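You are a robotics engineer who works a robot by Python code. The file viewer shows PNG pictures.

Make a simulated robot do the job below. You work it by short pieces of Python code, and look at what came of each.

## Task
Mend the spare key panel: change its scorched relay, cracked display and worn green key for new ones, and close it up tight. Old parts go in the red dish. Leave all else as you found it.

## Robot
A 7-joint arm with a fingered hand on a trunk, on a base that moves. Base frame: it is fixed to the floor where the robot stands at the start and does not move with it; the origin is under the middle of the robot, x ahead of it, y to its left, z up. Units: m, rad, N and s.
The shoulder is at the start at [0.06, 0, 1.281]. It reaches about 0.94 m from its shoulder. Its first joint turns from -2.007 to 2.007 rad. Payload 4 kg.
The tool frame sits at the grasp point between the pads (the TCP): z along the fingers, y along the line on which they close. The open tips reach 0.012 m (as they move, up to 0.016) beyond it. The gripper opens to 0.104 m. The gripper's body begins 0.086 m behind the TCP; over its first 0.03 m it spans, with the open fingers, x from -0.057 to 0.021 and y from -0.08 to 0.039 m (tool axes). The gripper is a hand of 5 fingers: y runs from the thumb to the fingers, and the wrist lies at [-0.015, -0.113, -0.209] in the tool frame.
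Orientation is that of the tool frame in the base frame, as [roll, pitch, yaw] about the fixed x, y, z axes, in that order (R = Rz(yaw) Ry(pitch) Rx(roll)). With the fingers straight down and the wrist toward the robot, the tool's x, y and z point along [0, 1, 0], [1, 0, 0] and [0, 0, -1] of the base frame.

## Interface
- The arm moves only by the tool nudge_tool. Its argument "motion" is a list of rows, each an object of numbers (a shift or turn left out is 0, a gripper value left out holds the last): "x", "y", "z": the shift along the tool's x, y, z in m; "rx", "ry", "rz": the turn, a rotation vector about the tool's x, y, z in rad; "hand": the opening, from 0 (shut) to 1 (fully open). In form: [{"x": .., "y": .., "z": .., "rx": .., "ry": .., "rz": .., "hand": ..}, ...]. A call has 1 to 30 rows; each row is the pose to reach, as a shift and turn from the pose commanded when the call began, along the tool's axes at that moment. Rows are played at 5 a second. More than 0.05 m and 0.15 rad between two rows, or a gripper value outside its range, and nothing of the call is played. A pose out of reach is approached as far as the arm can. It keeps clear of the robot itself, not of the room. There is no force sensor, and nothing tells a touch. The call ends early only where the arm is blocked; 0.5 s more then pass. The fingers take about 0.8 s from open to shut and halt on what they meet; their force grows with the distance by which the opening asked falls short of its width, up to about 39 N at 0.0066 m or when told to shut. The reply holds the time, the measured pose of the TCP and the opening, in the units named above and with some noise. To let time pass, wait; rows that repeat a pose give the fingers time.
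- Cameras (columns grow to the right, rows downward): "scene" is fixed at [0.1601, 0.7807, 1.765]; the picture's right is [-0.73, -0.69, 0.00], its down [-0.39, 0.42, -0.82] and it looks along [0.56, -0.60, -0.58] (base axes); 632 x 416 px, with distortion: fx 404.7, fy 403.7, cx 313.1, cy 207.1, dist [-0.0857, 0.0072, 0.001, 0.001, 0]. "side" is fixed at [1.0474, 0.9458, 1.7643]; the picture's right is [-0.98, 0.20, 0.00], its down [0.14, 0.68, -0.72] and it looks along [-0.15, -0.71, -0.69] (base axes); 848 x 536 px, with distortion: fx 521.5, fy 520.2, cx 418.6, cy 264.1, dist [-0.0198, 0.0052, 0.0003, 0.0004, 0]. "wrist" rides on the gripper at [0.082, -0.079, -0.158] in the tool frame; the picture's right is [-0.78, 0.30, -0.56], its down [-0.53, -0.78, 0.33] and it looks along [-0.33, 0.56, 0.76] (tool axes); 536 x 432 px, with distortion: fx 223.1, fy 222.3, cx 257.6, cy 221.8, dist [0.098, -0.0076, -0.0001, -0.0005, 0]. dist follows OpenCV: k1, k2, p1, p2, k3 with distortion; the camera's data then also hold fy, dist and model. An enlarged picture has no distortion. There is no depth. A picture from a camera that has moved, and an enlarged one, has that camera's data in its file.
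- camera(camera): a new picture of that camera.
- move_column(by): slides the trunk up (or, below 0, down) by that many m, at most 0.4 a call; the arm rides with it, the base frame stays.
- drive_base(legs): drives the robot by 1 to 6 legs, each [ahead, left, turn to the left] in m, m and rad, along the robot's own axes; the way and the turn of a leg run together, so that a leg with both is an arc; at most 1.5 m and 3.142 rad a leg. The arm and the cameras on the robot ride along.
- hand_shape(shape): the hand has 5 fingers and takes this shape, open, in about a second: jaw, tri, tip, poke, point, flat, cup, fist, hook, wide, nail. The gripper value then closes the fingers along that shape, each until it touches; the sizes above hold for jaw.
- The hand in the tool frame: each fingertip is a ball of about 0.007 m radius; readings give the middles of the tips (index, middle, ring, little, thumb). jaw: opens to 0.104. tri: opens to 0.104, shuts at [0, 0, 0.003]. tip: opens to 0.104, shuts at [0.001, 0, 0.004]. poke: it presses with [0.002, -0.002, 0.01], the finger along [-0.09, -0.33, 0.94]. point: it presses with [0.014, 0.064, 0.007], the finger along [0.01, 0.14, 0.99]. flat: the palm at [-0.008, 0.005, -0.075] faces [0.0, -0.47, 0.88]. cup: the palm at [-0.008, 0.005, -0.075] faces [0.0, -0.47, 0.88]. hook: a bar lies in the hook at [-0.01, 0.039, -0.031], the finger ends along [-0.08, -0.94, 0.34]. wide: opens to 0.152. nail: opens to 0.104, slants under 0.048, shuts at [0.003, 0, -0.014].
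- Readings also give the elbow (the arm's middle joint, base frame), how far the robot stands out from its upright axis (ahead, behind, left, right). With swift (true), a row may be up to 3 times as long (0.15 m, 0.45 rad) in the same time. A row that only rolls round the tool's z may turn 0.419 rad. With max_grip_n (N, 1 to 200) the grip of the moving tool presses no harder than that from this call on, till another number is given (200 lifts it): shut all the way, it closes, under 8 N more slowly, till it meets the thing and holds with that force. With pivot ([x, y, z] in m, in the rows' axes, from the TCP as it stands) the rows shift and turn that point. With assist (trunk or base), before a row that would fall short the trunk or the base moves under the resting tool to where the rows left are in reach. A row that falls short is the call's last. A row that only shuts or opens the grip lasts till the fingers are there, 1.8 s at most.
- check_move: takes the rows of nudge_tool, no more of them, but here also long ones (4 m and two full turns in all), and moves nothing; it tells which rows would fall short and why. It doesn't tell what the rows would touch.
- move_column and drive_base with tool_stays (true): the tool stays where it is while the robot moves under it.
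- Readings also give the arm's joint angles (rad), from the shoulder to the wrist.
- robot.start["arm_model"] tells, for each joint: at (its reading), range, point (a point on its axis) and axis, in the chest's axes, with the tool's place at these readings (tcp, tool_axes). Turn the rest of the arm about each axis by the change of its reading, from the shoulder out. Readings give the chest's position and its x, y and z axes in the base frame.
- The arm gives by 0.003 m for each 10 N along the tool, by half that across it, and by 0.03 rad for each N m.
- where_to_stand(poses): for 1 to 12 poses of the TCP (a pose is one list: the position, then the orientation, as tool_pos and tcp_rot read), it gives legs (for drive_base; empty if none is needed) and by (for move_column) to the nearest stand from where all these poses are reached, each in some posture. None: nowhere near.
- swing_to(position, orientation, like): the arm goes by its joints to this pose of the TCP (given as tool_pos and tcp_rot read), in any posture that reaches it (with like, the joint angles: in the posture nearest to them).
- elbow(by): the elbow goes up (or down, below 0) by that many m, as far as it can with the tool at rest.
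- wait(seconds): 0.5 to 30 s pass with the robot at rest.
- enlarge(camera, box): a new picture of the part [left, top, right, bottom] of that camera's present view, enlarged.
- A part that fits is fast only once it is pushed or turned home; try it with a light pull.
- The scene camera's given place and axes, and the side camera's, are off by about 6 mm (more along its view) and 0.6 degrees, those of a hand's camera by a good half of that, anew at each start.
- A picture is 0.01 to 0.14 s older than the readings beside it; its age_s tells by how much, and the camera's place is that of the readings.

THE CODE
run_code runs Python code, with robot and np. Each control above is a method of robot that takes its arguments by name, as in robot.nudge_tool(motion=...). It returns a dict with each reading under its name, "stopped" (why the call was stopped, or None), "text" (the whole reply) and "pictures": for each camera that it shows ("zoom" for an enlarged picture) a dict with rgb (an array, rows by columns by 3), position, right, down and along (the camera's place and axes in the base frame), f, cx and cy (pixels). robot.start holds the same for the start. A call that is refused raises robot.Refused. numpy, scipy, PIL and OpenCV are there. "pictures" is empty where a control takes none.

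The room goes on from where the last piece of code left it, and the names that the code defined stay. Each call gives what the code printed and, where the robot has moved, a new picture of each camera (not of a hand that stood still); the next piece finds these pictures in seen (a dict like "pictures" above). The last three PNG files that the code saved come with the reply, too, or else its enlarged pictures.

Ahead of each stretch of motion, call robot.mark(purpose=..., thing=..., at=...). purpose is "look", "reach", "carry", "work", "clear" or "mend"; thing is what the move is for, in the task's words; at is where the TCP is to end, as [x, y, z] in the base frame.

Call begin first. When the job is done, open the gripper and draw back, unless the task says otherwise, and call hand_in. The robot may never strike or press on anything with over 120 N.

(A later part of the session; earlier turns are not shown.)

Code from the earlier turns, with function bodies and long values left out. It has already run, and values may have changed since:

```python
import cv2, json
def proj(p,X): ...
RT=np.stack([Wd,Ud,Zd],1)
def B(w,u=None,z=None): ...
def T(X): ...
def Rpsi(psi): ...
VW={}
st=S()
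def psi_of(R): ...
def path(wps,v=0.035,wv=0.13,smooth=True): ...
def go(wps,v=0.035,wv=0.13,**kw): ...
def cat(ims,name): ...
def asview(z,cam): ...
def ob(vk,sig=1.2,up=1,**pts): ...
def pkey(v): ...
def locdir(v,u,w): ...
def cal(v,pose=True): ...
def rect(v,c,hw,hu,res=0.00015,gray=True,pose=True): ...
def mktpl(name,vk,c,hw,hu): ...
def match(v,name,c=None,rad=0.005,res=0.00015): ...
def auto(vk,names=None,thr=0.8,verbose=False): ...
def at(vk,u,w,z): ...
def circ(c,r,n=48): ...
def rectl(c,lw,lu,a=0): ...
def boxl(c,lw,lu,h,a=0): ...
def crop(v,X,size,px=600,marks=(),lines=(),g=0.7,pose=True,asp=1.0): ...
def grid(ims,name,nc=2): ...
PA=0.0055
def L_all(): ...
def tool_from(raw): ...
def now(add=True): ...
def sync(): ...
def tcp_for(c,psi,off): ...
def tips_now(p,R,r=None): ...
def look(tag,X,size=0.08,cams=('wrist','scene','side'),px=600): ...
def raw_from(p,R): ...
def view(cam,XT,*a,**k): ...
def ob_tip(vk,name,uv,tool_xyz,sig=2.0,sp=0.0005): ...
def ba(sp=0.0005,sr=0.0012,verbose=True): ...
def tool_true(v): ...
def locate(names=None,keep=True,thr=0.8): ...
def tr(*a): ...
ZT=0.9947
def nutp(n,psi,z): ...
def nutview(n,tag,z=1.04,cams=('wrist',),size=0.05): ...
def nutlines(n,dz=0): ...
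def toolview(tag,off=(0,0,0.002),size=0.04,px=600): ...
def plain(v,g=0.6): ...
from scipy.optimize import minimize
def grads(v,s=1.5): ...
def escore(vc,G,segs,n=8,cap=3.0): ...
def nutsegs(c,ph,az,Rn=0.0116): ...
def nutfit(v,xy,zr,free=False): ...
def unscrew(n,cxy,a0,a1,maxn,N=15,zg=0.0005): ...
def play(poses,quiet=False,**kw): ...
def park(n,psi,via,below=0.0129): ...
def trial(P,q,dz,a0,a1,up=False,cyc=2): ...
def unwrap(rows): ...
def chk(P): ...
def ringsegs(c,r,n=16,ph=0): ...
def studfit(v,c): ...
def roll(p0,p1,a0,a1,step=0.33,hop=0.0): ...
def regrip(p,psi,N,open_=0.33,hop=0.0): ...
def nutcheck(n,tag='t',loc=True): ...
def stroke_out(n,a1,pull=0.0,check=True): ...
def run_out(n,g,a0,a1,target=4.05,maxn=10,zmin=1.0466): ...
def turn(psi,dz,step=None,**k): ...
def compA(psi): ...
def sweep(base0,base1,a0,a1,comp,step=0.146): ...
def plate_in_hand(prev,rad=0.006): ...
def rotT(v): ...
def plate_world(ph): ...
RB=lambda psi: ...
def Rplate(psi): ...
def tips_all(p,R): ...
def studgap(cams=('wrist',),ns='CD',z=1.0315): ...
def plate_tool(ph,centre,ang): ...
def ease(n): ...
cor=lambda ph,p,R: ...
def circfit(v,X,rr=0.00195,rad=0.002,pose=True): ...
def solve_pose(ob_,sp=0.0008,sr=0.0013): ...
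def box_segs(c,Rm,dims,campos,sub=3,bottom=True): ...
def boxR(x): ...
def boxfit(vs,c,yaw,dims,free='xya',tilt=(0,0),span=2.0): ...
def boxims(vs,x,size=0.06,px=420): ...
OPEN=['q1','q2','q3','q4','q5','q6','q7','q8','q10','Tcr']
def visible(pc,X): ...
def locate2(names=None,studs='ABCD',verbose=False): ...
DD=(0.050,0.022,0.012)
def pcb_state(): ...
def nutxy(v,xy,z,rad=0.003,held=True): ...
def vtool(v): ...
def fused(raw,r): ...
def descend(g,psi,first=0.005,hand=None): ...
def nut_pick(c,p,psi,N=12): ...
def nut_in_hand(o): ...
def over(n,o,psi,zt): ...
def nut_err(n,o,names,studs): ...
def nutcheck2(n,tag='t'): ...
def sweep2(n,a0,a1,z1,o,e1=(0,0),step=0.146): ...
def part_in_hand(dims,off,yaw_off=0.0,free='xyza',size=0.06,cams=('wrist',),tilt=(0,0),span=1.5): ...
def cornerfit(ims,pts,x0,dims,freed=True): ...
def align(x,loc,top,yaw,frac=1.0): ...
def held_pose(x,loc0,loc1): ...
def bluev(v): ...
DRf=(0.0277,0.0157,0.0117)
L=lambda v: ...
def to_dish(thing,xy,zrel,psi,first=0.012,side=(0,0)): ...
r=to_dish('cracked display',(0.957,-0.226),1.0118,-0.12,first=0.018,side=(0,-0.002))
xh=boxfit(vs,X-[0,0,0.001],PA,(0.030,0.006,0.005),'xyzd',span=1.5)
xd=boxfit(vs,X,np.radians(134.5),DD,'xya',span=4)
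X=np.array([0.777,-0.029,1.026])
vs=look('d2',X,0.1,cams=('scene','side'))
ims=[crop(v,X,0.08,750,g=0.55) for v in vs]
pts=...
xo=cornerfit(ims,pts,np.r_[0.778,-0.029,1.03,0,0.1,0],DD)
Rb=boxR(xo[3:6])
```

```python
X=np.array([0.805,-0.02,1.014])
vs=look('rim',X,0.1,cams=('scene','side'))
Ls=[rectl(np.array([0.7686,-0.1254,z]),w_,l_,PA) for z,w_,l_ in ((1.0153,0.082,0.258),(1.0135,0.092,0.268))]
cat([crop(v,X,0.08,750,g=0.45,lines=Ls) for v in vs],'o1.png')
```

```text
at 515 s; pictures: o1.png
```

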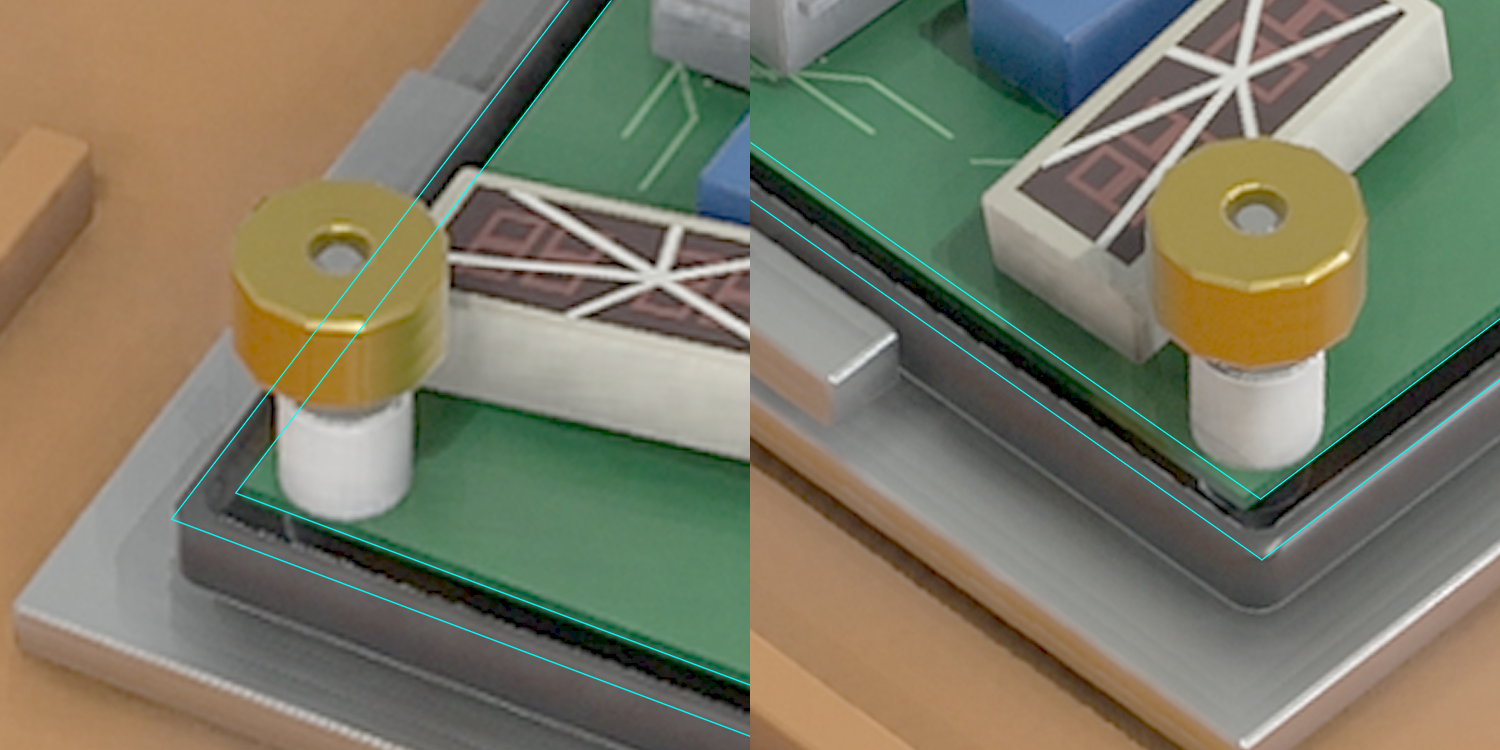

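```python
Rg=rotT([0,0.12,0])@Rpsi(0.012); G2=np.array([0.7812,-0.0308,1.0298])
robot.mark(purpose='mend',thing='cracked display',at=B(G2).tolist())
p0=st.p.copy()
wps=[(p0+[0,0,0.025],st.psi,0.15,0.015),([0.945,-0.21,1.07],st.psi,0.4,0.025),([0.79,-0.045,1.075],Rg,0.6),(G2+[0,0,0.03],Rg,0.6,0.02),(G2+[0,0,0.016],Rg,0.6,0.008)]
print(chk(path(wps,wv=0.145))); r=go(wps,wv=0.145); st.psi=0.012
OPEN.remove('Tcr')
locate2(None,'AD'); print(tips_all(*st.loc))
vs=look('d3',xo[:3],0.1); cat(boxims(vs,xo,0.09,560),'o1.png')
```

```text
every row is in reach
t=518.3 [ 0.7813 -0.03    1.047 ] psi 0.016 gap 0.061 err mm [0.1 0.8 1.2] mrad [-0. -3.  4.] 
   located [ 0.783  -0.0319  1.0471] psi 0.0158 tilt [-0.1177 -0.0017] vs cmd [ 1.8 -1.1  1.3] vs reading [ 1.7 -1.9  0.1] ['sD'] rms mm 0.02
[[ 0.8203 -0.0317  1.0393]
 [ 0.7841 -0.0407  1.0945]
 [ 0.7821 -0.0566  1.1034]
 [ 0.7831 -0.0678  1.1091]
 [ 0.7435 -0.0329  1.0484]]
at 518 s; pictures: scene, wrist, side, o1.png
```

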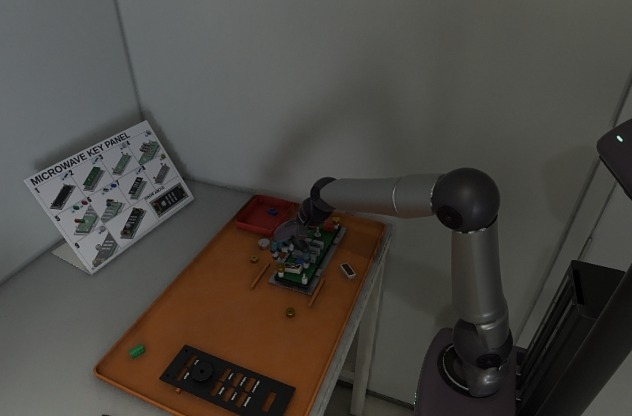

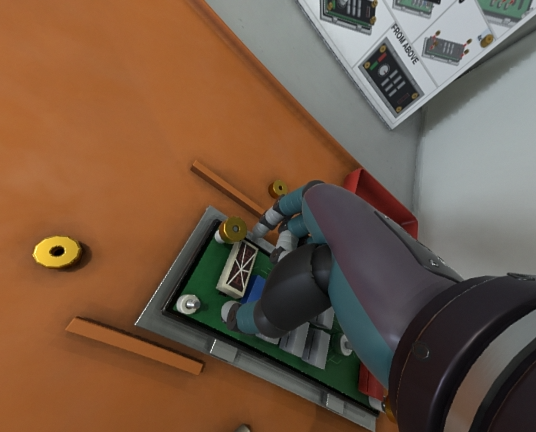

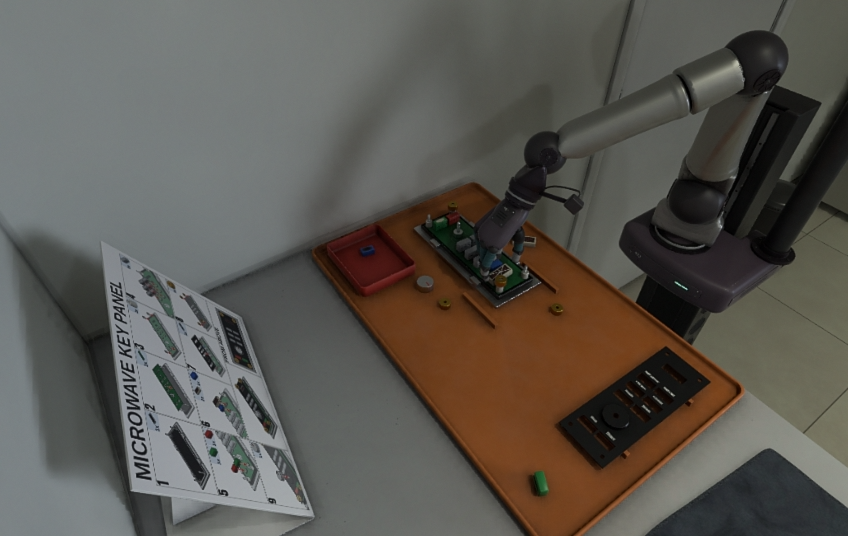

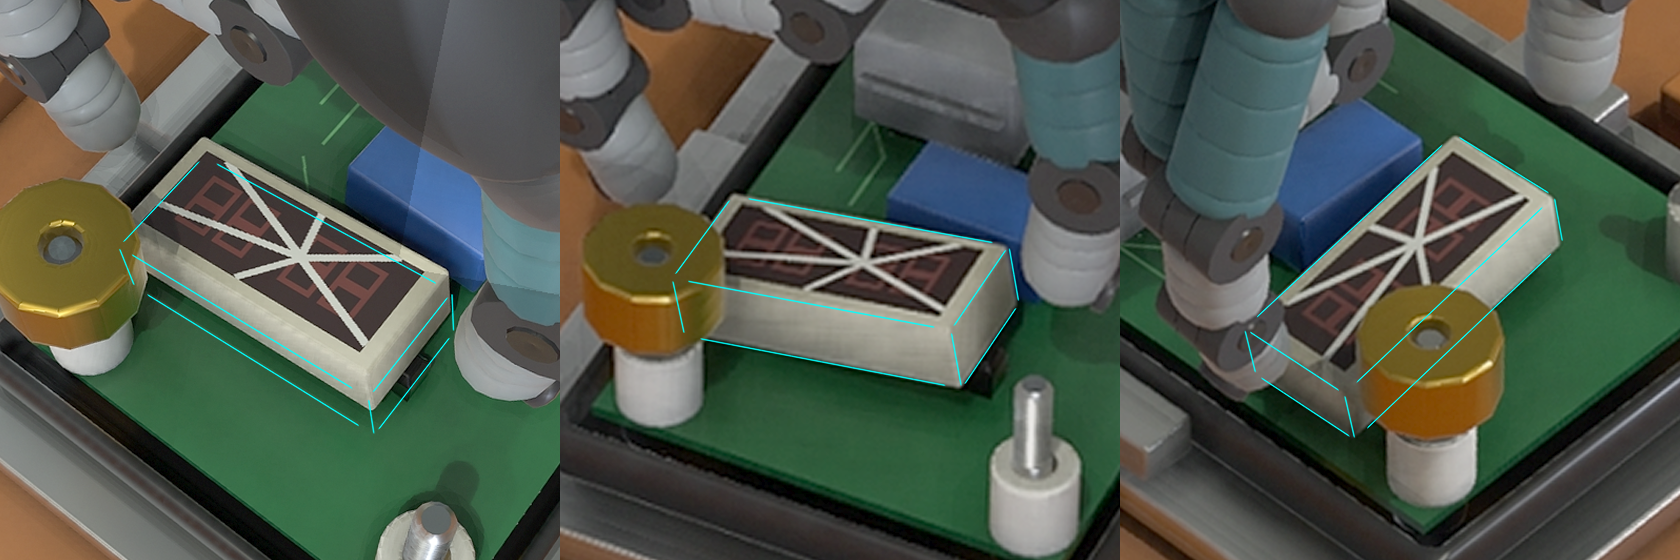

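```python
descend(G2,Rg,hand=0.57)
r=play([(st.p,st.R,0.0)],max_grip_n=12)
r=go([(G2+[0,-0.0005,0.006],Rg,None,0.003),(G2+[-0.002,-0.002,0.026],Rg,None,0.01)]); print(r['fingertips'])
vs=look('d3',st.p,0.1); cat([crop(v,st.p-[0,0,0.005],0.09,500) for v in vs],'o1.png')
```

```text
t=521.9 [ 0.7819 -0.0299  1.0301] psi 0.017 gap 0.0452 err mm [0.7 0.9 0.3] mrad [ 1. -4.  5.] 
t=523.6 [ 0.7801 -0.0329  1.0575] psi 0.017 gap 0.0454 err mm [ 0.9 -0.1  1.7] mrad [ 1. -4.  5.] 
[[0.0005, 0.0321, 0.0042], [-0.0091, -0.0032, -0.0588], [-0.0256, -0.0045, -0.0653], [-0.0366, -0.0063, -0.0705], [-0.0002, -0.0276, 0.0035]]
at 524 s; pictures: scene, wrist, side, o1.png
```

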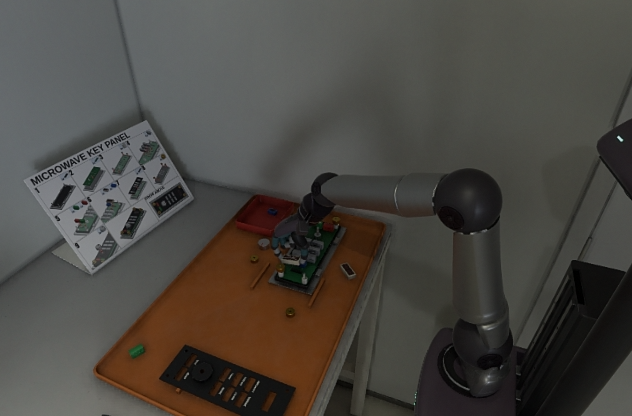

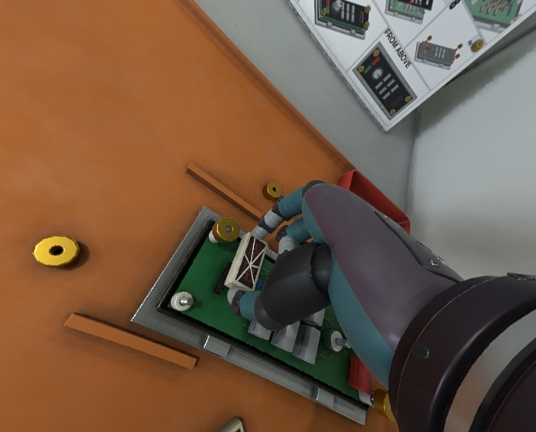

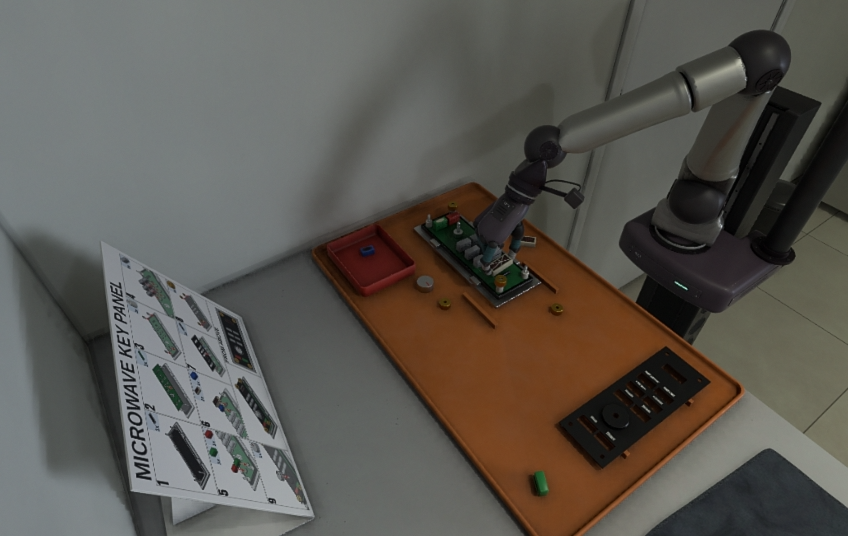

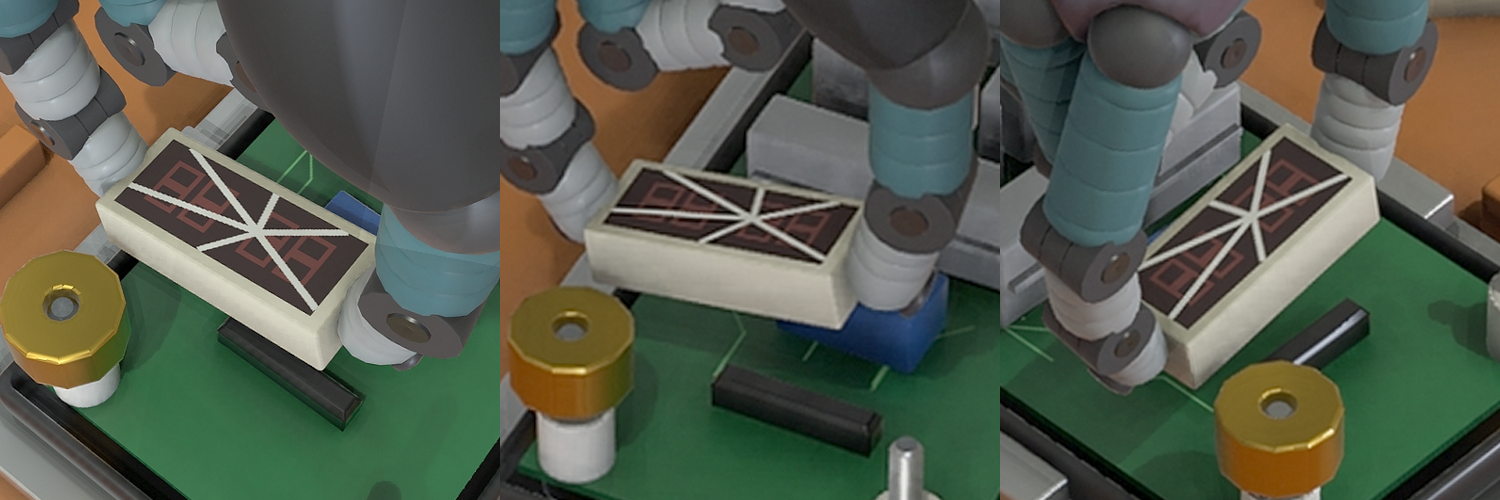

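```python
vh=VW['d3wr']
g=np.array([0.955,-0.226,1.012]); robot.mark(purpose='carry',thing='cracked display',at=B(g).tolist())
wps=[([0.80,-0.055,1.078],rotT([0,0.09,0])@Rpsi(0.0),None,0.025),([0.945,-0.215,1.065],-0.1),(g+[0,0,0.02],-0.1,None,0.025),(g+[0,0,0.004],-0.1,None,0.01),(g,-0.1,None,0.004)]
r=go(wps); st.psi=-0.1
X=st.p-[0,0,0.008]
ims=[crop(view(c,X,0.14,500),X,0.12,450) for c in ('wrist','side')]
X=np.array([0.7684,-0.029,1.0213])
vs=look('h1',X,0.06,cams=('scene','side'))
xh=boxfit(vs,X-[0,0,0.001],PA,(0.030,0.006,0.005),'xyzd',span=1.5)
ims+=[crop(v,X-[0,0,0.003],0.05,450,g=0.45) for v in vs]+[crop(v,X-[0,0,0.003],0.05,450,g=0.45,lines=list(box_segs(xh[:3],boxR(xh[3:6]),xh[6:],T(v['position'])))) for v in vs]
grid(ims,'o1.png',2)
vr=look('r6',[0.7682,-0.0572,1.03],0.06,cams=('scene','side')); x=boxfit([bluev(v) for v in vr],[0.7682,-0.0572,1.0273],PA,DRf,'xyza',span=1)
```

```text
t=527.1 [ 0.9561 -0.2255  1.0129] psi -0.099 gap 0.0453 err mm [1.1 0.5 0.9] mrad [2. 1. 1.] 
   box top [ 0.768  -0.0302  1.0203] tilt [0. 0.] yaw 0.0055 dims [31.6  6.2  5. ] score 1.25
   box top [ 0.7686 -0.0582  1.0267] tilt [0. 0.] yaw -0.0195 dims [27.7 15.7 11.7] score 1.58
at 527 s; pictures: scene, wrist, side, o1.png
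```

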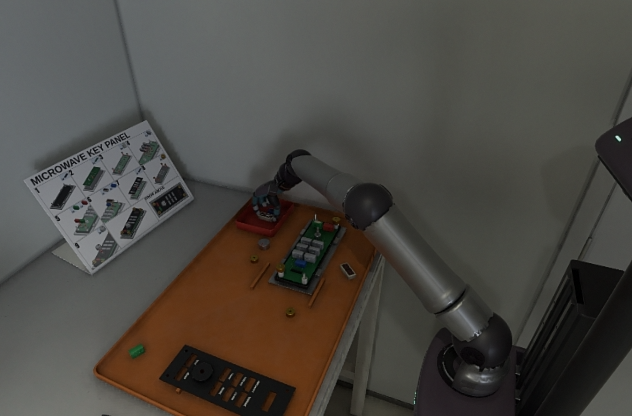

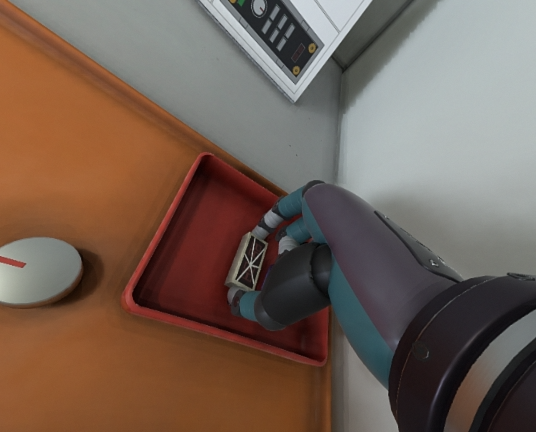

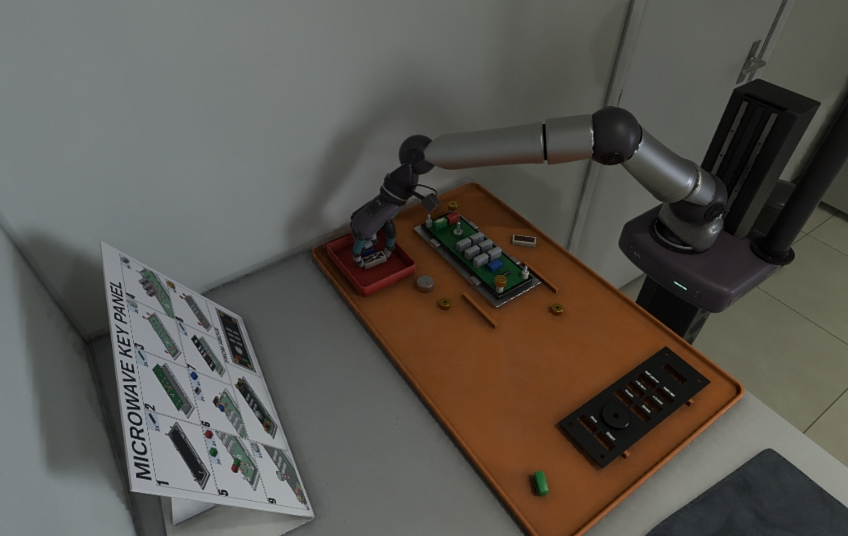

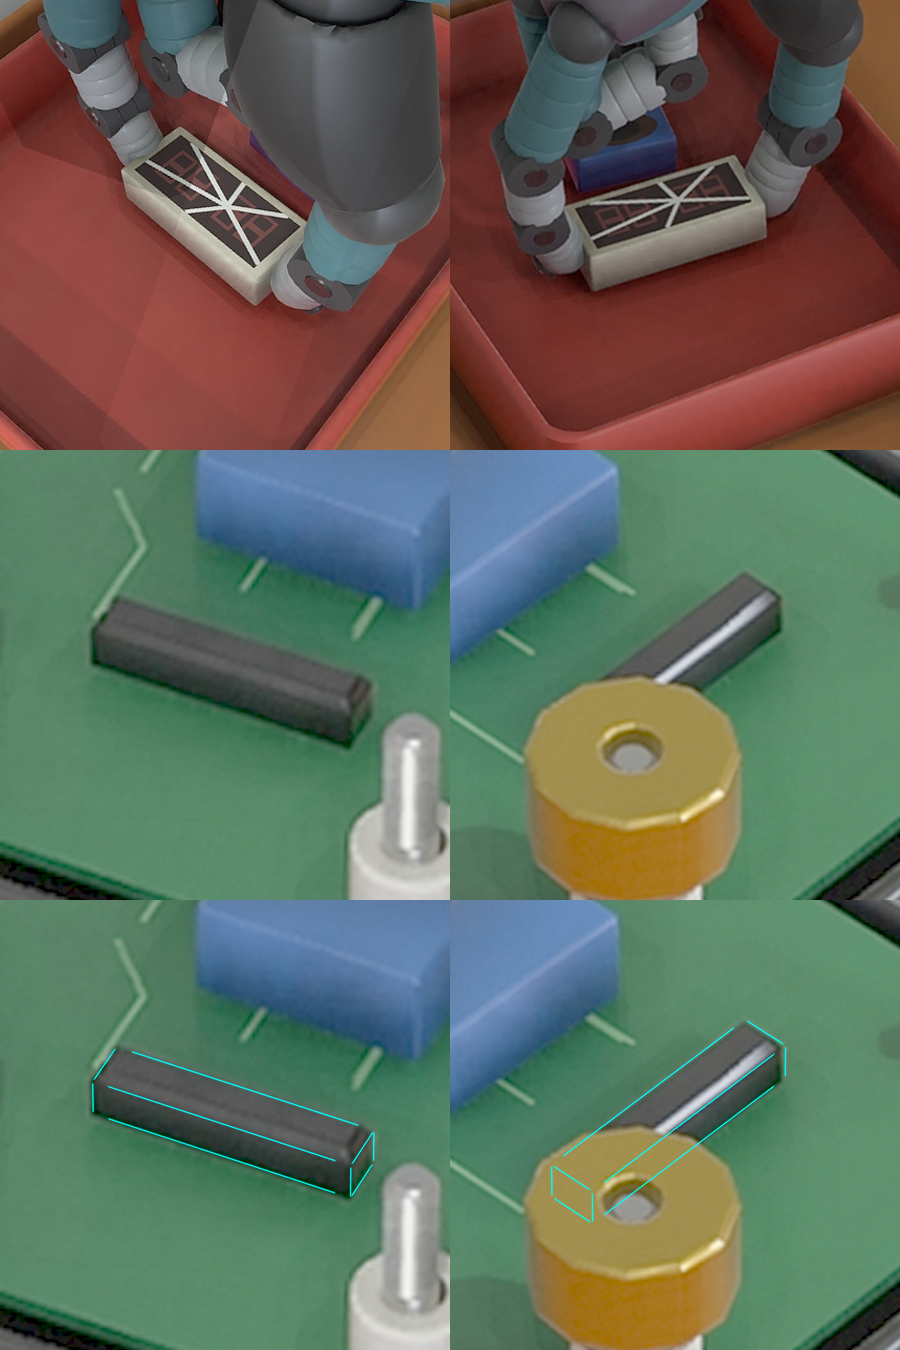

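```python
robot.mark(purpose='clear',thing='cracked display',at=B(st.p+[0,0,0.04]).tolist())
p0=st.p.copy(); a0=st.psi
play([(p0-[0,0,0.001],st.R,0.54)],quiet=True)
ND=xd[:3].copy(); a1=xd[5]-np.pi
G=np.array([ND[0],ND[1],ZT+0.0116])-T(Rpsi(a1)@np.array([0,-0.0006,0]))
robot.mark(purpose='reach',thing='new display',at=B(G).tolist())
wps=[(p0+[0,0,0.025],a0,0.55,0.015),([0.935,-0.215,1.075],a0-0.05,None,0.03),([0.67,-0.108,1.075],a1+0.05,0.59),(G+[0,0,0.035],a1,None,0.025),(G+[0,0,0.0155],a1,None,0.012)]
print(chk(path(wps,wv=0.145))); r=go(wps,wv=0.145); st.psi=a1
v=view('wrist',ND,0.09,700); p,R=vtool(v); x=boxfit([v],ND,xd[5],DD,'xya',span=3); print(p,psi_of(R)); print(tips_all(p,R))
cat(boxims([v],x,0.09,500)+[plain(view('side',ND,0.12,500)),plain(view('side',[0.955,-0.25,1.0],0.16,500))],'o1.png')
```

```text
every row is in reach
t=533.3 [ 0.649  -0.0977  1.0212] psi -0.776 gap 0.0596 err mm [-0.3  0.5 -0.6] mrad [-4. -1.  1.] 
   box top [ 0.6482 -0.0957  1.0067] tilt [0. 0.] yaw 2.3657 dims [50. 22. 12.] score 1.13
[ 0.6492 -0.0985  1.0202] -0.775716534123744
[[ 0.6751 -0.1243  1.0162]
 [ 0.6404 -0.1023  1.0685]
 [ 0.6269 -0.1114  1.0769]
 [ 0.6179 -0.1191  1.0822]
 [ 0.6224 -0.072   1.0169]]
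at 533 s; pictures: scene, wrist, side, o1.png
```

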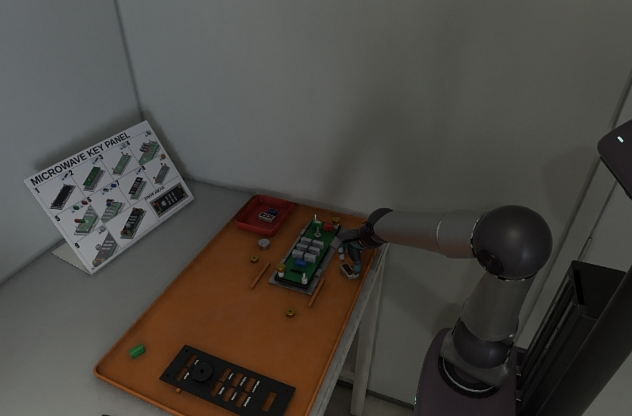

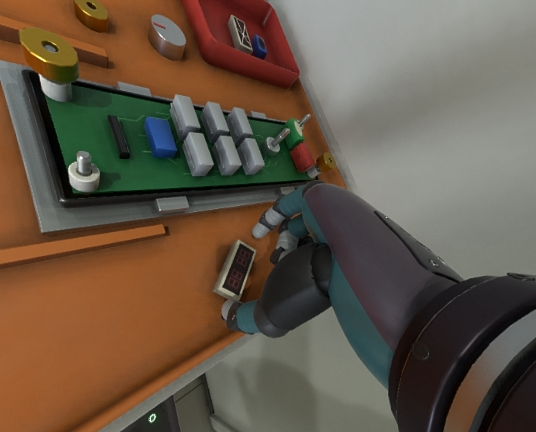

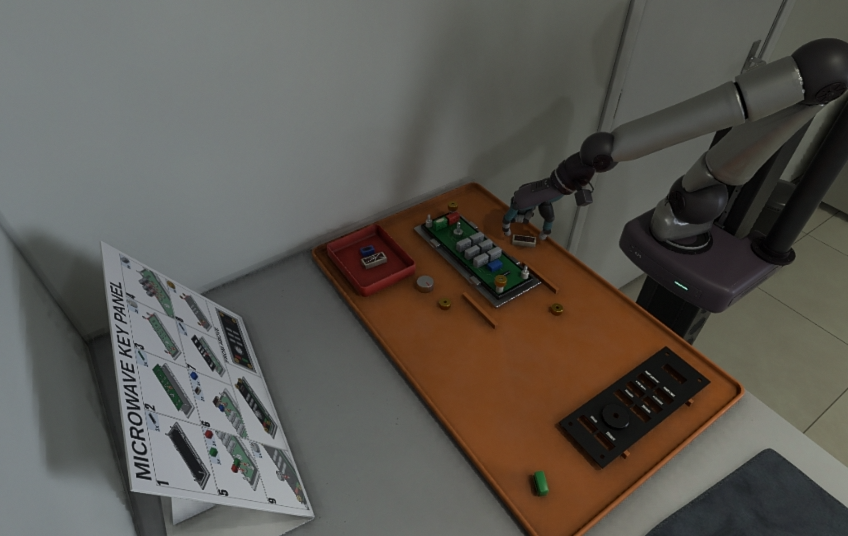

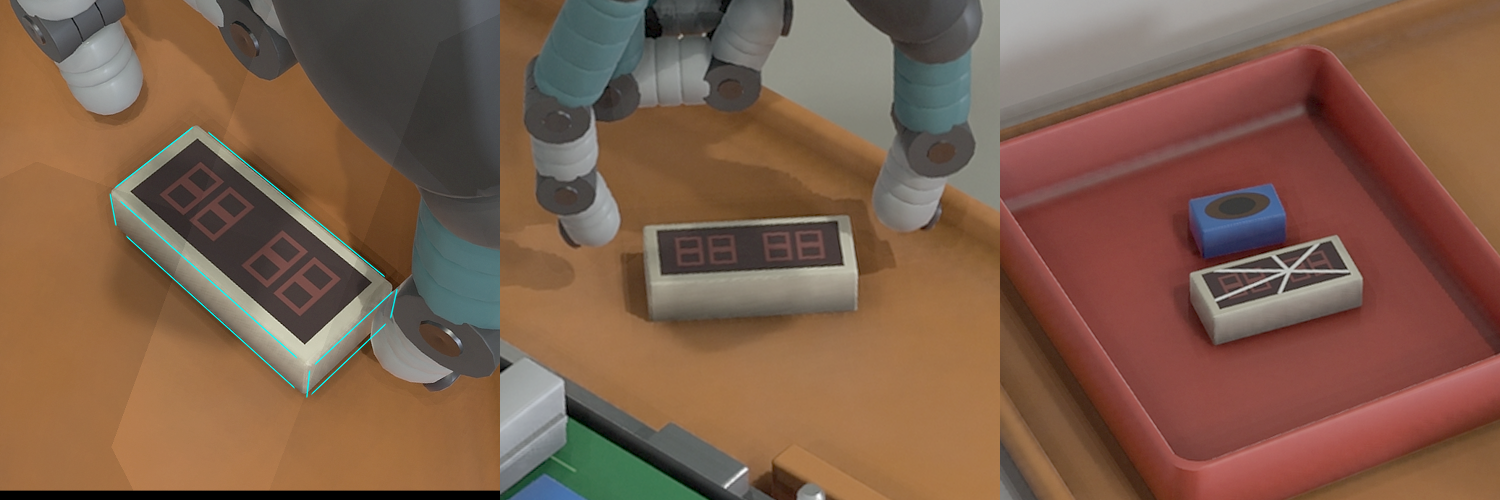

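```python
g=st.p+np.array([-0.0009,0.0020,0]); g[2]=ZT+0.0120
r=go([(g+[0,0,0.010],a1,0.57,0.005),(g+[0,0,0.003],a1,None,0.007),(g,a1,None,0.003)],quiet=True)
r=play([(st.p,st.R,0.0)],max_grip_n=14)
v=toolview('t',size=0.09); p,R=vtool(v); x=boxfit([v],[p[0],p[1],ZT+0.012],a1,DD,'xya'); o=R.T@B(x[:3]-p); print(o*1000,p,r['fingertips']); im0=boxims([v],x,0.08,420)
HD=np.array([0.7682,-0.0301,1.0273])
g=tcp_for(HD+[0,0,0.0105],PA,o)
robot.mark(purpose='carry',thing='new display',at=B(g-[0,0,0.0105]).tolist())
p0=st.p.copy()
r=go([(p0+[0,0,0.008],a1,None,0.008),(p0+[0.005,0.002,0.05],a1+0.05,None,0.025)],quiet=True)
print('gap',r['finger_gap'])
if r['finger_gap']>0.04:
    wps=[([0.68,-0.08,1.072],a1+0.25),(g+[-0.01,-0.006,0.032],PA-0.05),(g+[0,-0.001,0.014],PA,None,0.018),(g,PA,None,0.008)]
    r=go(wps,wv=0.145); st.psi=PA
    v=toolview('t',size=0.09); p,R=vtool(v); X=p+T(R@o)
    vs=look('d4',X,0.09,cams=('scene','side'))
    x=boxfit(vs,X,PA,DD,'xyza',span=1.5); x=boxfit(vs,x[:3],x[5],DD,'xyzat',span=0.3); print(p,X)
    cat(im0+boxims([v]+vs,x,0.08,420),'o1.png')
```

```text
t=535.6 [ 0.6483 -0.0973  1.0063] psi -0.776 gap 0.0483 err mm [-0.  -1.  -0.4] mrad [-3. -2.  1.] 
   box top [ 0.6463 -0.0968  1.0067] tilt [0. 0.] yaw -0.7241 dims [50. 22. 12.] score 0.75
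[-0.7486 -2.1282 -1.5359] [ 0.6483 -0.0978  1.0052] [[0.0002, 0.03, 0.0044], [-0.009, -0.0035, -0.0483], [-0.0249, -0.0068, -0.0566], [-0.0367, -0.0078, -0.0619], [-0.0002, -0.0337, 0.0031]]
gap 0.0439
t=540.0 [ 0.7709 -0.0299  1.0365] psi 0.004 gap 0.0439 err mm [ 0.5 -0.5  0.2] mrad [ 5. -2. -1.] 
   box top [ 0.7692 -0.0291  1.0364] tilt [0. 0.] yaw 0.0046 dims [50. 22. 12.] score 1.07
   box top [ 0.7695 -0.0304  1.0357] tilt [ 0.159 -0.002] yaw 0.0089 dims [50. 22. 12.] score 1.31
[ 0.7712 -0.0297  1.0354] [ 0.7691 -0.0304  1.0369]
at 540 s; pictures: scene, wrist, side, o1.png
```

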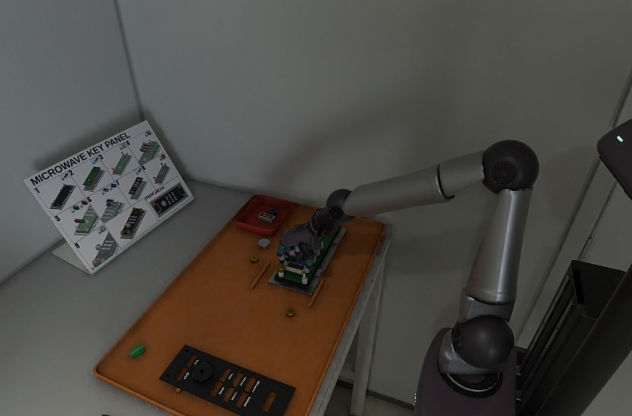

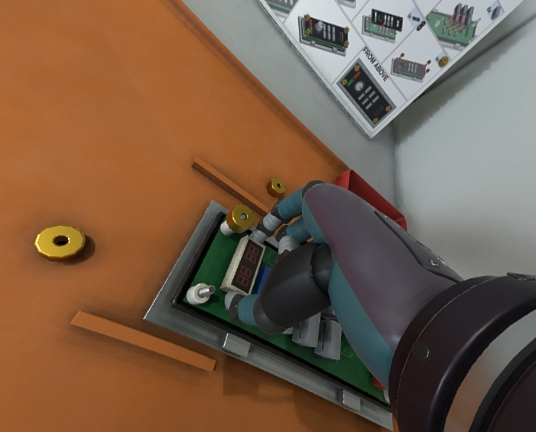

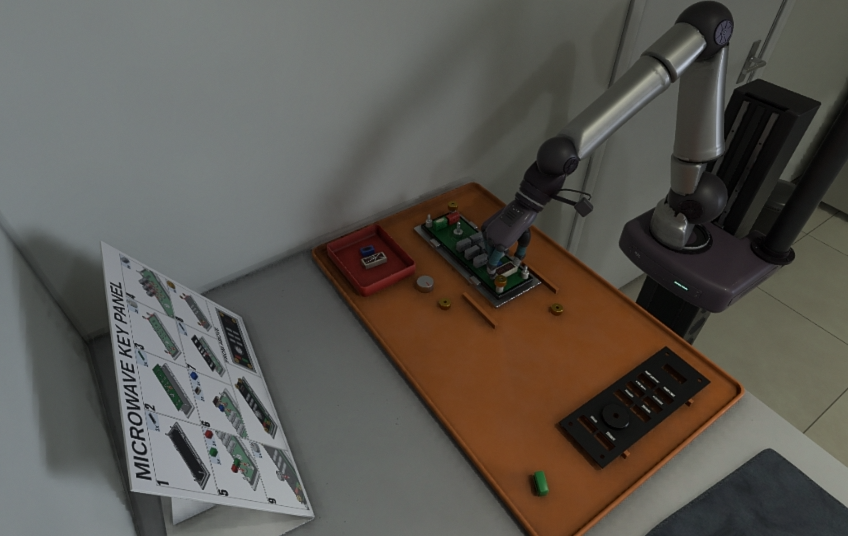

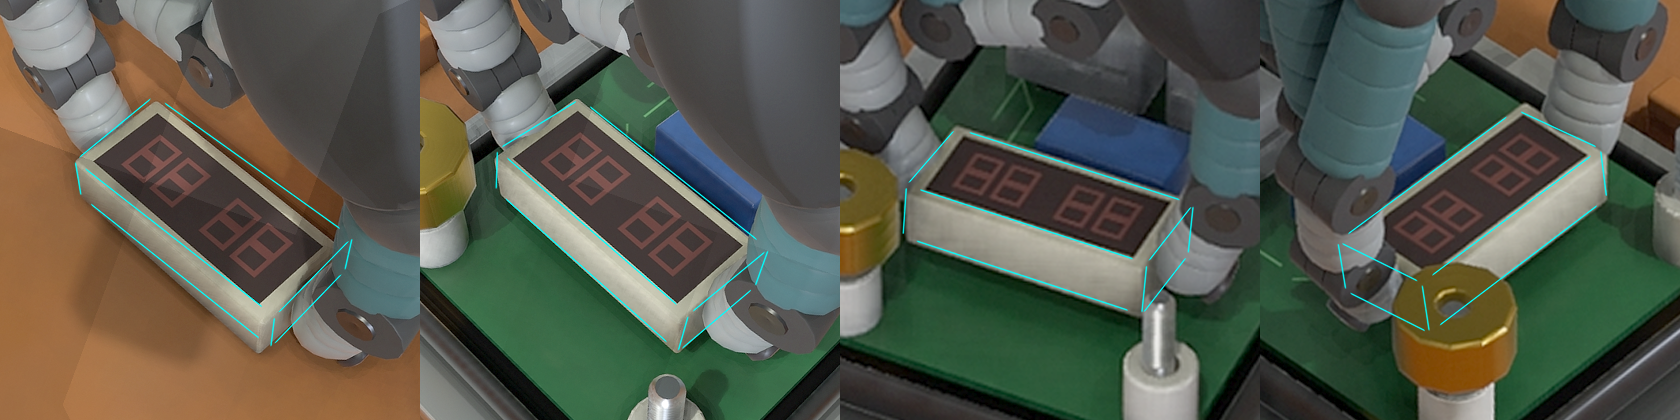

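```python
def facefit(vs,x,face,free='xyzat',body=None,span=1.0):
    idx=[i for ch,ii in dict(x=[0],y=[1],z=[2],t=[3,4],a=[5],d=[6,7]).items() if ch in free for i in ii]
    base=np.r_[x[:6],face].astype(float); sc=np.array([1e-3]*3+[0.03]*3+[1e-3]*2); vcs=[cal(v) for v in vs]
    def full(y): z=base.copy(); z[idx]+=y*sc[idx]; return z
    def segs(z):
        Rb=boxR(z[3:6]); cs=np.array([(1,1,0),(1,-1,0),(-1,-1,0),(-1,1,0)])*[z[6]/2,z[7]/2,0]; o=[]
        for i in range(4):
            a,b=cs[i],cs[(i+1)%4]; n=6 if i%2 else 3; t=np.linspace(0.04,0.96,n+1); o+=[(a+(b-a)*t[k],a+(b-a)*t[k+1]) for k in range(n)]
        return np.array(o)@Rb.T+z[:3]
    def sgn(vc,G,S):
        t=(np.arange(6)+0.5)/6; P=S[:,None,0]*(1-t)[None,:,None]+S[:,None,1]*t[None,:,None]
        uv=proj(vc,P@RT.T); e=proj(vc,S@RT.T); d=e[:,1]-e[:,0]; d/=np.linalg.norm(d,axis=1)[:,None]
        mx=uv[...,0].astype(np.float32); my=uv[...,1].astype(np.float32)
        gx=cv2.remap(G[0],mx,my,cv2.INTER_LINEAR).mean(-1); gy=cv2.remap(G[1],mx,my,cv2.INTER_LINEAR).mean(-1)
        return np.tanh((gx*d[:,1][:,None]-gy*d[:,0][:,None]).mean(1)/12).mean()
    y=np.zeros(len(idx))
    for blur,stp in ((0.001,span),(0.0004,0.4),(0.0002,0.15)):
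        Gs=[]
        for v in vs:
            pxs=np.linalg.norm(B(x[:3])-v['position'])/v['f']; s=max(1.2,blur/pxs); G=grads(v,s); Gs.append((G[0]*s/1.5,G[1]*s/1.5))
        f=lambda y:-sum(sgn(vc,G,segs(full(y))) for vc,G in zip(vcs,Gs))
        for _ in range(2):
            o=minimize(f,y,method='Nelder-Mead',options=dict(initial_simplex=y+np.r_[np.zeros((1,len(y))),np.eye(len(y))*stp],xatol=0.01,fatol=1e-5,maxfev=1200)); y=o.x
    z=full(y); print('   face',z[:3],'tilt',z[3:5].round(3),'yaw %.4f'%z[5],'dims',(z[6:]*1000).round(1),'score %.2f'%-o.fun); return z,segs(z)
z0,sg=facefit([VW['nd2sc'],VW['nd2si']],xd,(0.044,0.016),'xyzad'); FACE=tuple(z0[6:])
ims=[crop(v_,z0[:3],0.07,450,lines=list(sg)) for v_ in (VW['nd2sc'],VW['nd2si'])]
z,sg=facefit(vs,np.r_[0.7692,-0.0291,1.0364,0,0,0.0046],FACE,'xyzat')
zw,sgw=facefit([v],z,FACE,'xyzat')
x=np.r_[z[:6],DD]
grid(ims+[crop(v,z[:3],0.07,450,lines=list(sgw))]+[crop(v_,z[:3],0.07,450,lines=list(sg)+list(box_segs(x[:3],boxR(x[3:6]),x[6:],T(v_['position'])))) for v_ in vs+[v]],'o1.png',3)
```

```text
face [ 0.6488 -0.0976  1.0075] tilt [0. 0.] yaw 2.3669 dims [43.8 16.8] score 1.49
   face [ 0.7692 -0.0288  1.037 ] tilt [0.006 0.01 ] yaw -0.0039 dims [43.8 16.8] score 1.31
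   face [ 0.769  -0.0284  1.0373] tilt [-0.005  0.013] yaw -0.0080 dims [43.8 16.8] score 0.74
at 540 s; pictures: o1.png
```

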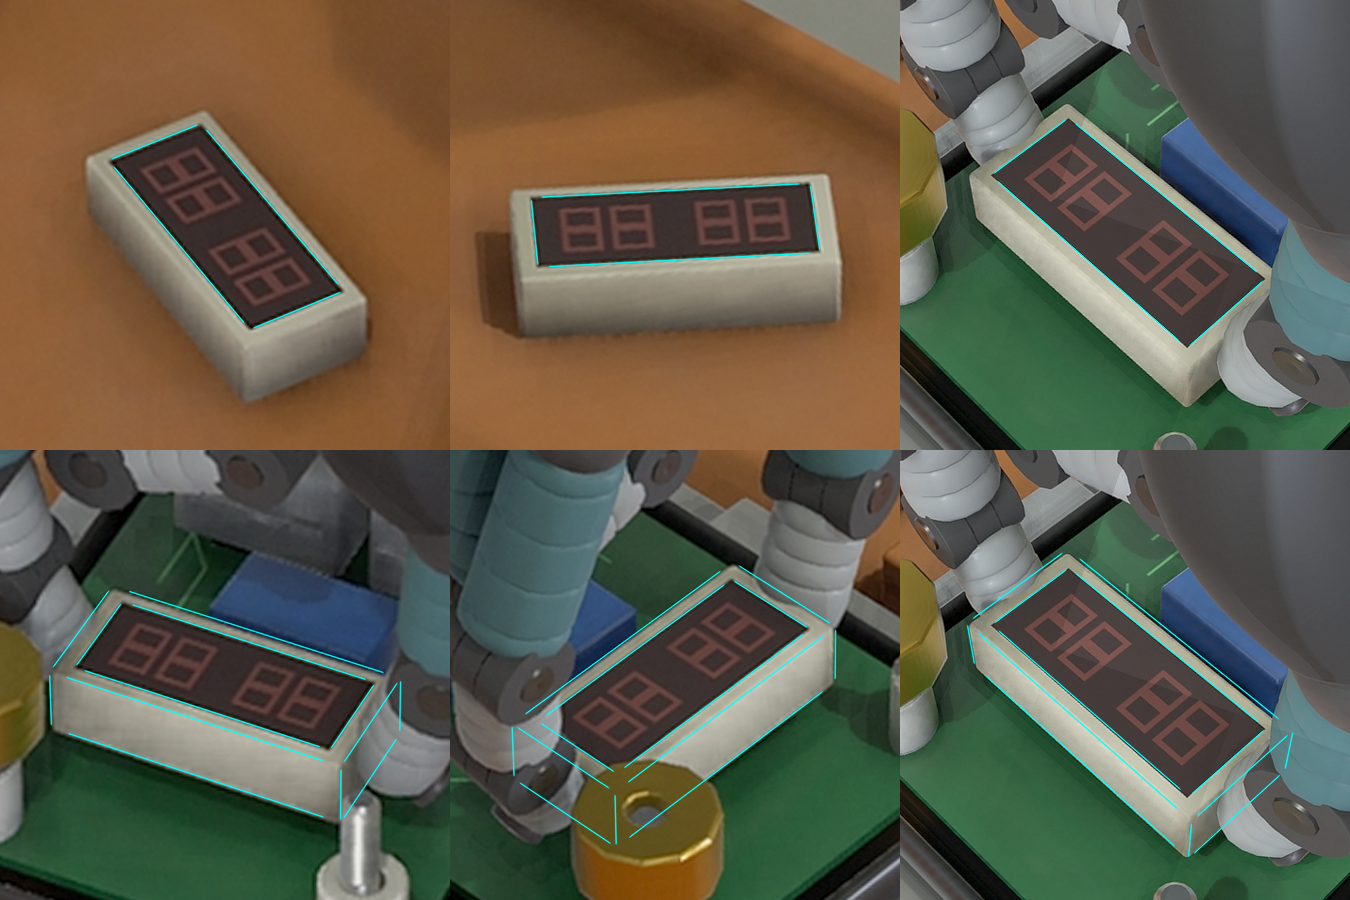

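```python
zs,_=facefit([VW['d0sc'],VW['d0si']],np.r_[0.7685,-0.0293,1.028,0,0,0.006],FACE,'xyza')
def dsp(z,tag='d5',free='xyzat'):
    vs=look(tag,z[:3],0.09,cams=('scene','side')); z,sg=facefit(vs,z,FACE,free)
    return z,[crop(v_,z[:3]-[0,0,0.004],0.07,500,lines=list(sg)) for v_ in vs]
g=st.p+[-0.0010,-0.0013,-0.002]
r=go([(g,PA+0.008,None,0.002)]); st.psi=PA+0.008
z,ims=dsp(np.r_[0.7682,-0.0301,1.035,0,0,0.005])
e=z[:2]-HD[:2]; print(e*1000)
robot.mark(purpose='work',thing='new display',at=B(g-[0,0,0.007]).tolist())
if np.abs(e).max()<1.6e-3:
    g=st.p-[0.7*e[0],0.7*e[1],0]
    r=go([(g-[0,0,0.0007],st.R,None,0.001),(g-[0,0,0.006],st.R,None,0.0013)])
    z,ims2=dsp(np.r_[0.7682,-0.0301,1.031,0,0,0.005]); ims+=ims2
grid(ims,'o1.png',2)
```

```text
face [ 0.7687 -0.0301  1.0273] tilt [0. 0.] yaw 0.0054 dims [43.8 16.8] score 1.16
t=540.7 [ 0.7688 -0.0301  1.0339] psi 0.016 gap 0.0439 err mm [-0.5  0.5 -0.4] mrad [ 4. -2.  3.] 
   face [ 0.7674 -0.029   1.0351] tilt [0.005 0.011] yaw 0.0046 dims [43.8 16.8] score 1.30
[-0.7567  1.1144]
t=542.3 [ 0.7692 -0.0317  1.0318] psi 0.016 gap 0.0437 err mm [-0.7 -0.3  3.5] mrad [ 4. -4.  3.] 
   face [ 0.7676 -0.0303  1.0327] tilt [0.046 0.003] yaw 0.0125 dims [43.8 16.8] score 1.25
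at 542 s; pictures: scene, wrist, side, o1.png
```

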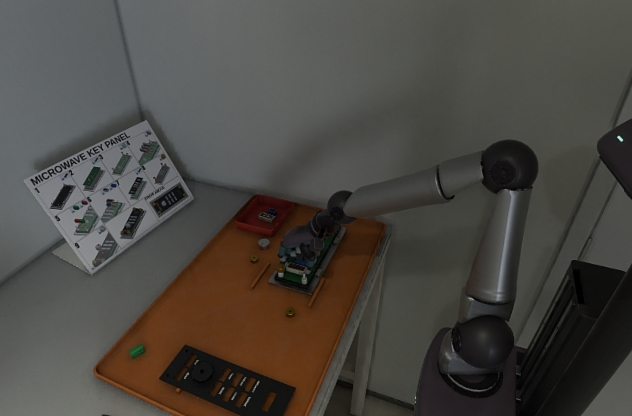

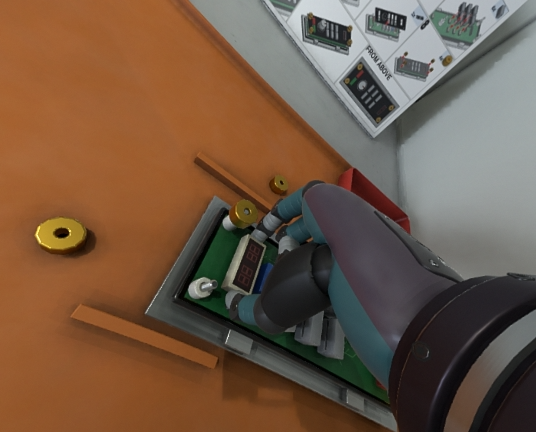

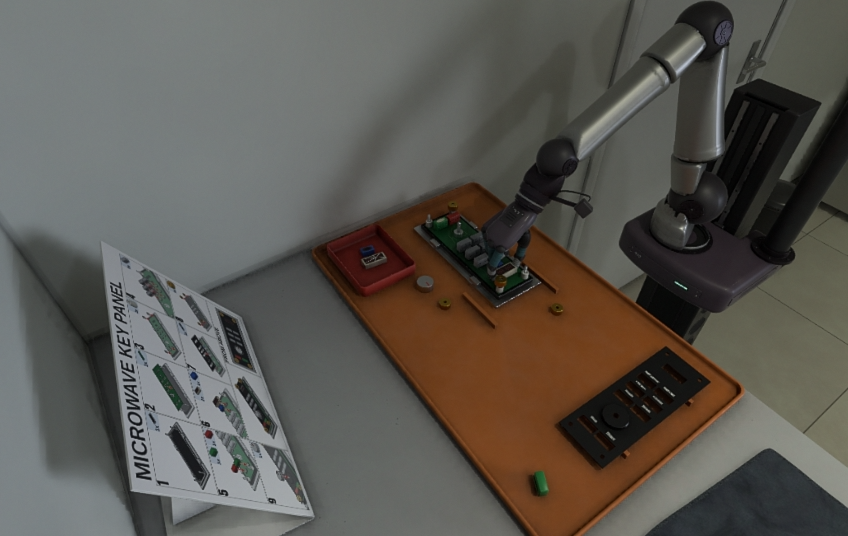

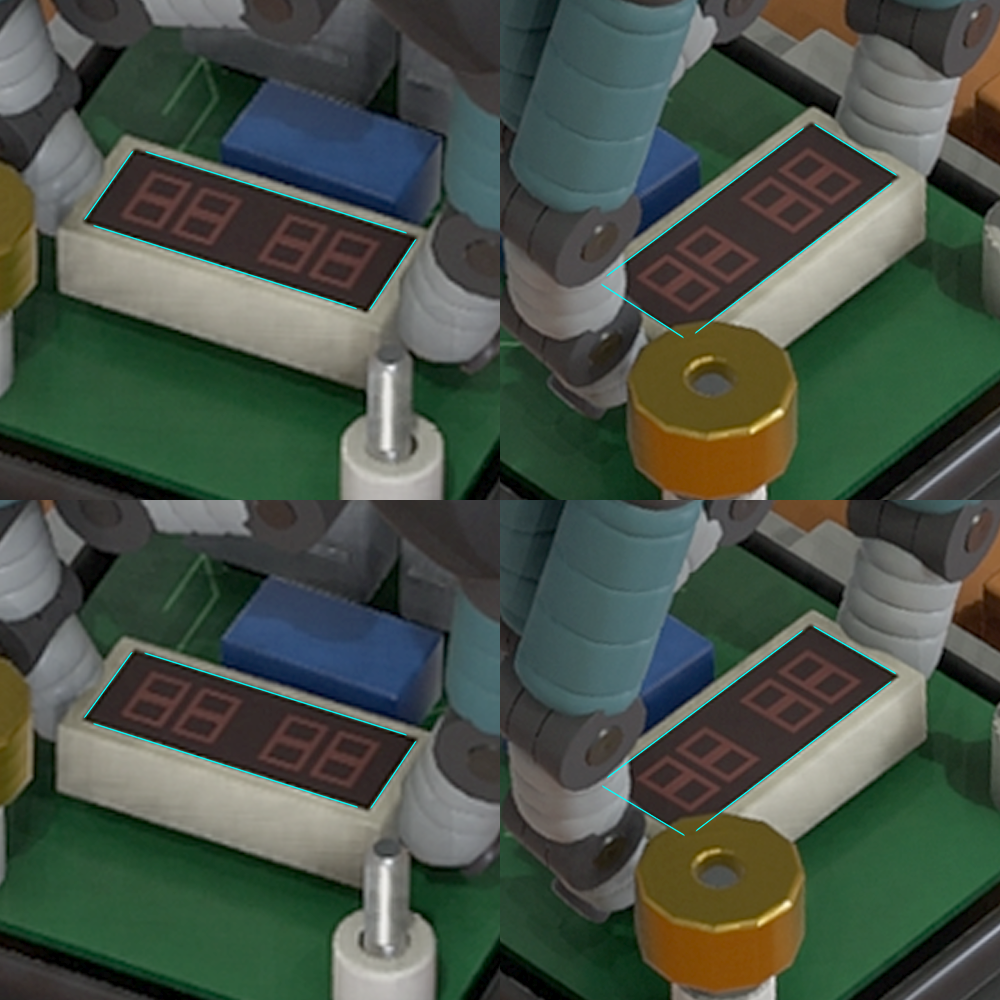

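```python
g=st.p+[0.0011,-0.0002,0]
r=go([(g+[0,0,0.001],st.R,None,0.0006),(g,st.R,None,0.0006)])
z,ims=dsp(np.r_[0.7682,-0.0301,1.032,0,0,0.005]); cat(ims,'o1.png')
```

```text
t=543.4 [ 0.7694 -0.0314  1.0319] psi 0.016 gap 0.0433 err mm [-1.6  0.2  3.6] mrad [ 4. -2.  3.] 
   face [ 0.7675 -0.0307  1.0323] tilt [0.066 0.002] yaw 0.0162 dims [43.8 16.8] score 1.27
at 543 s; pictures: scene, wrist, side, o1.png
```

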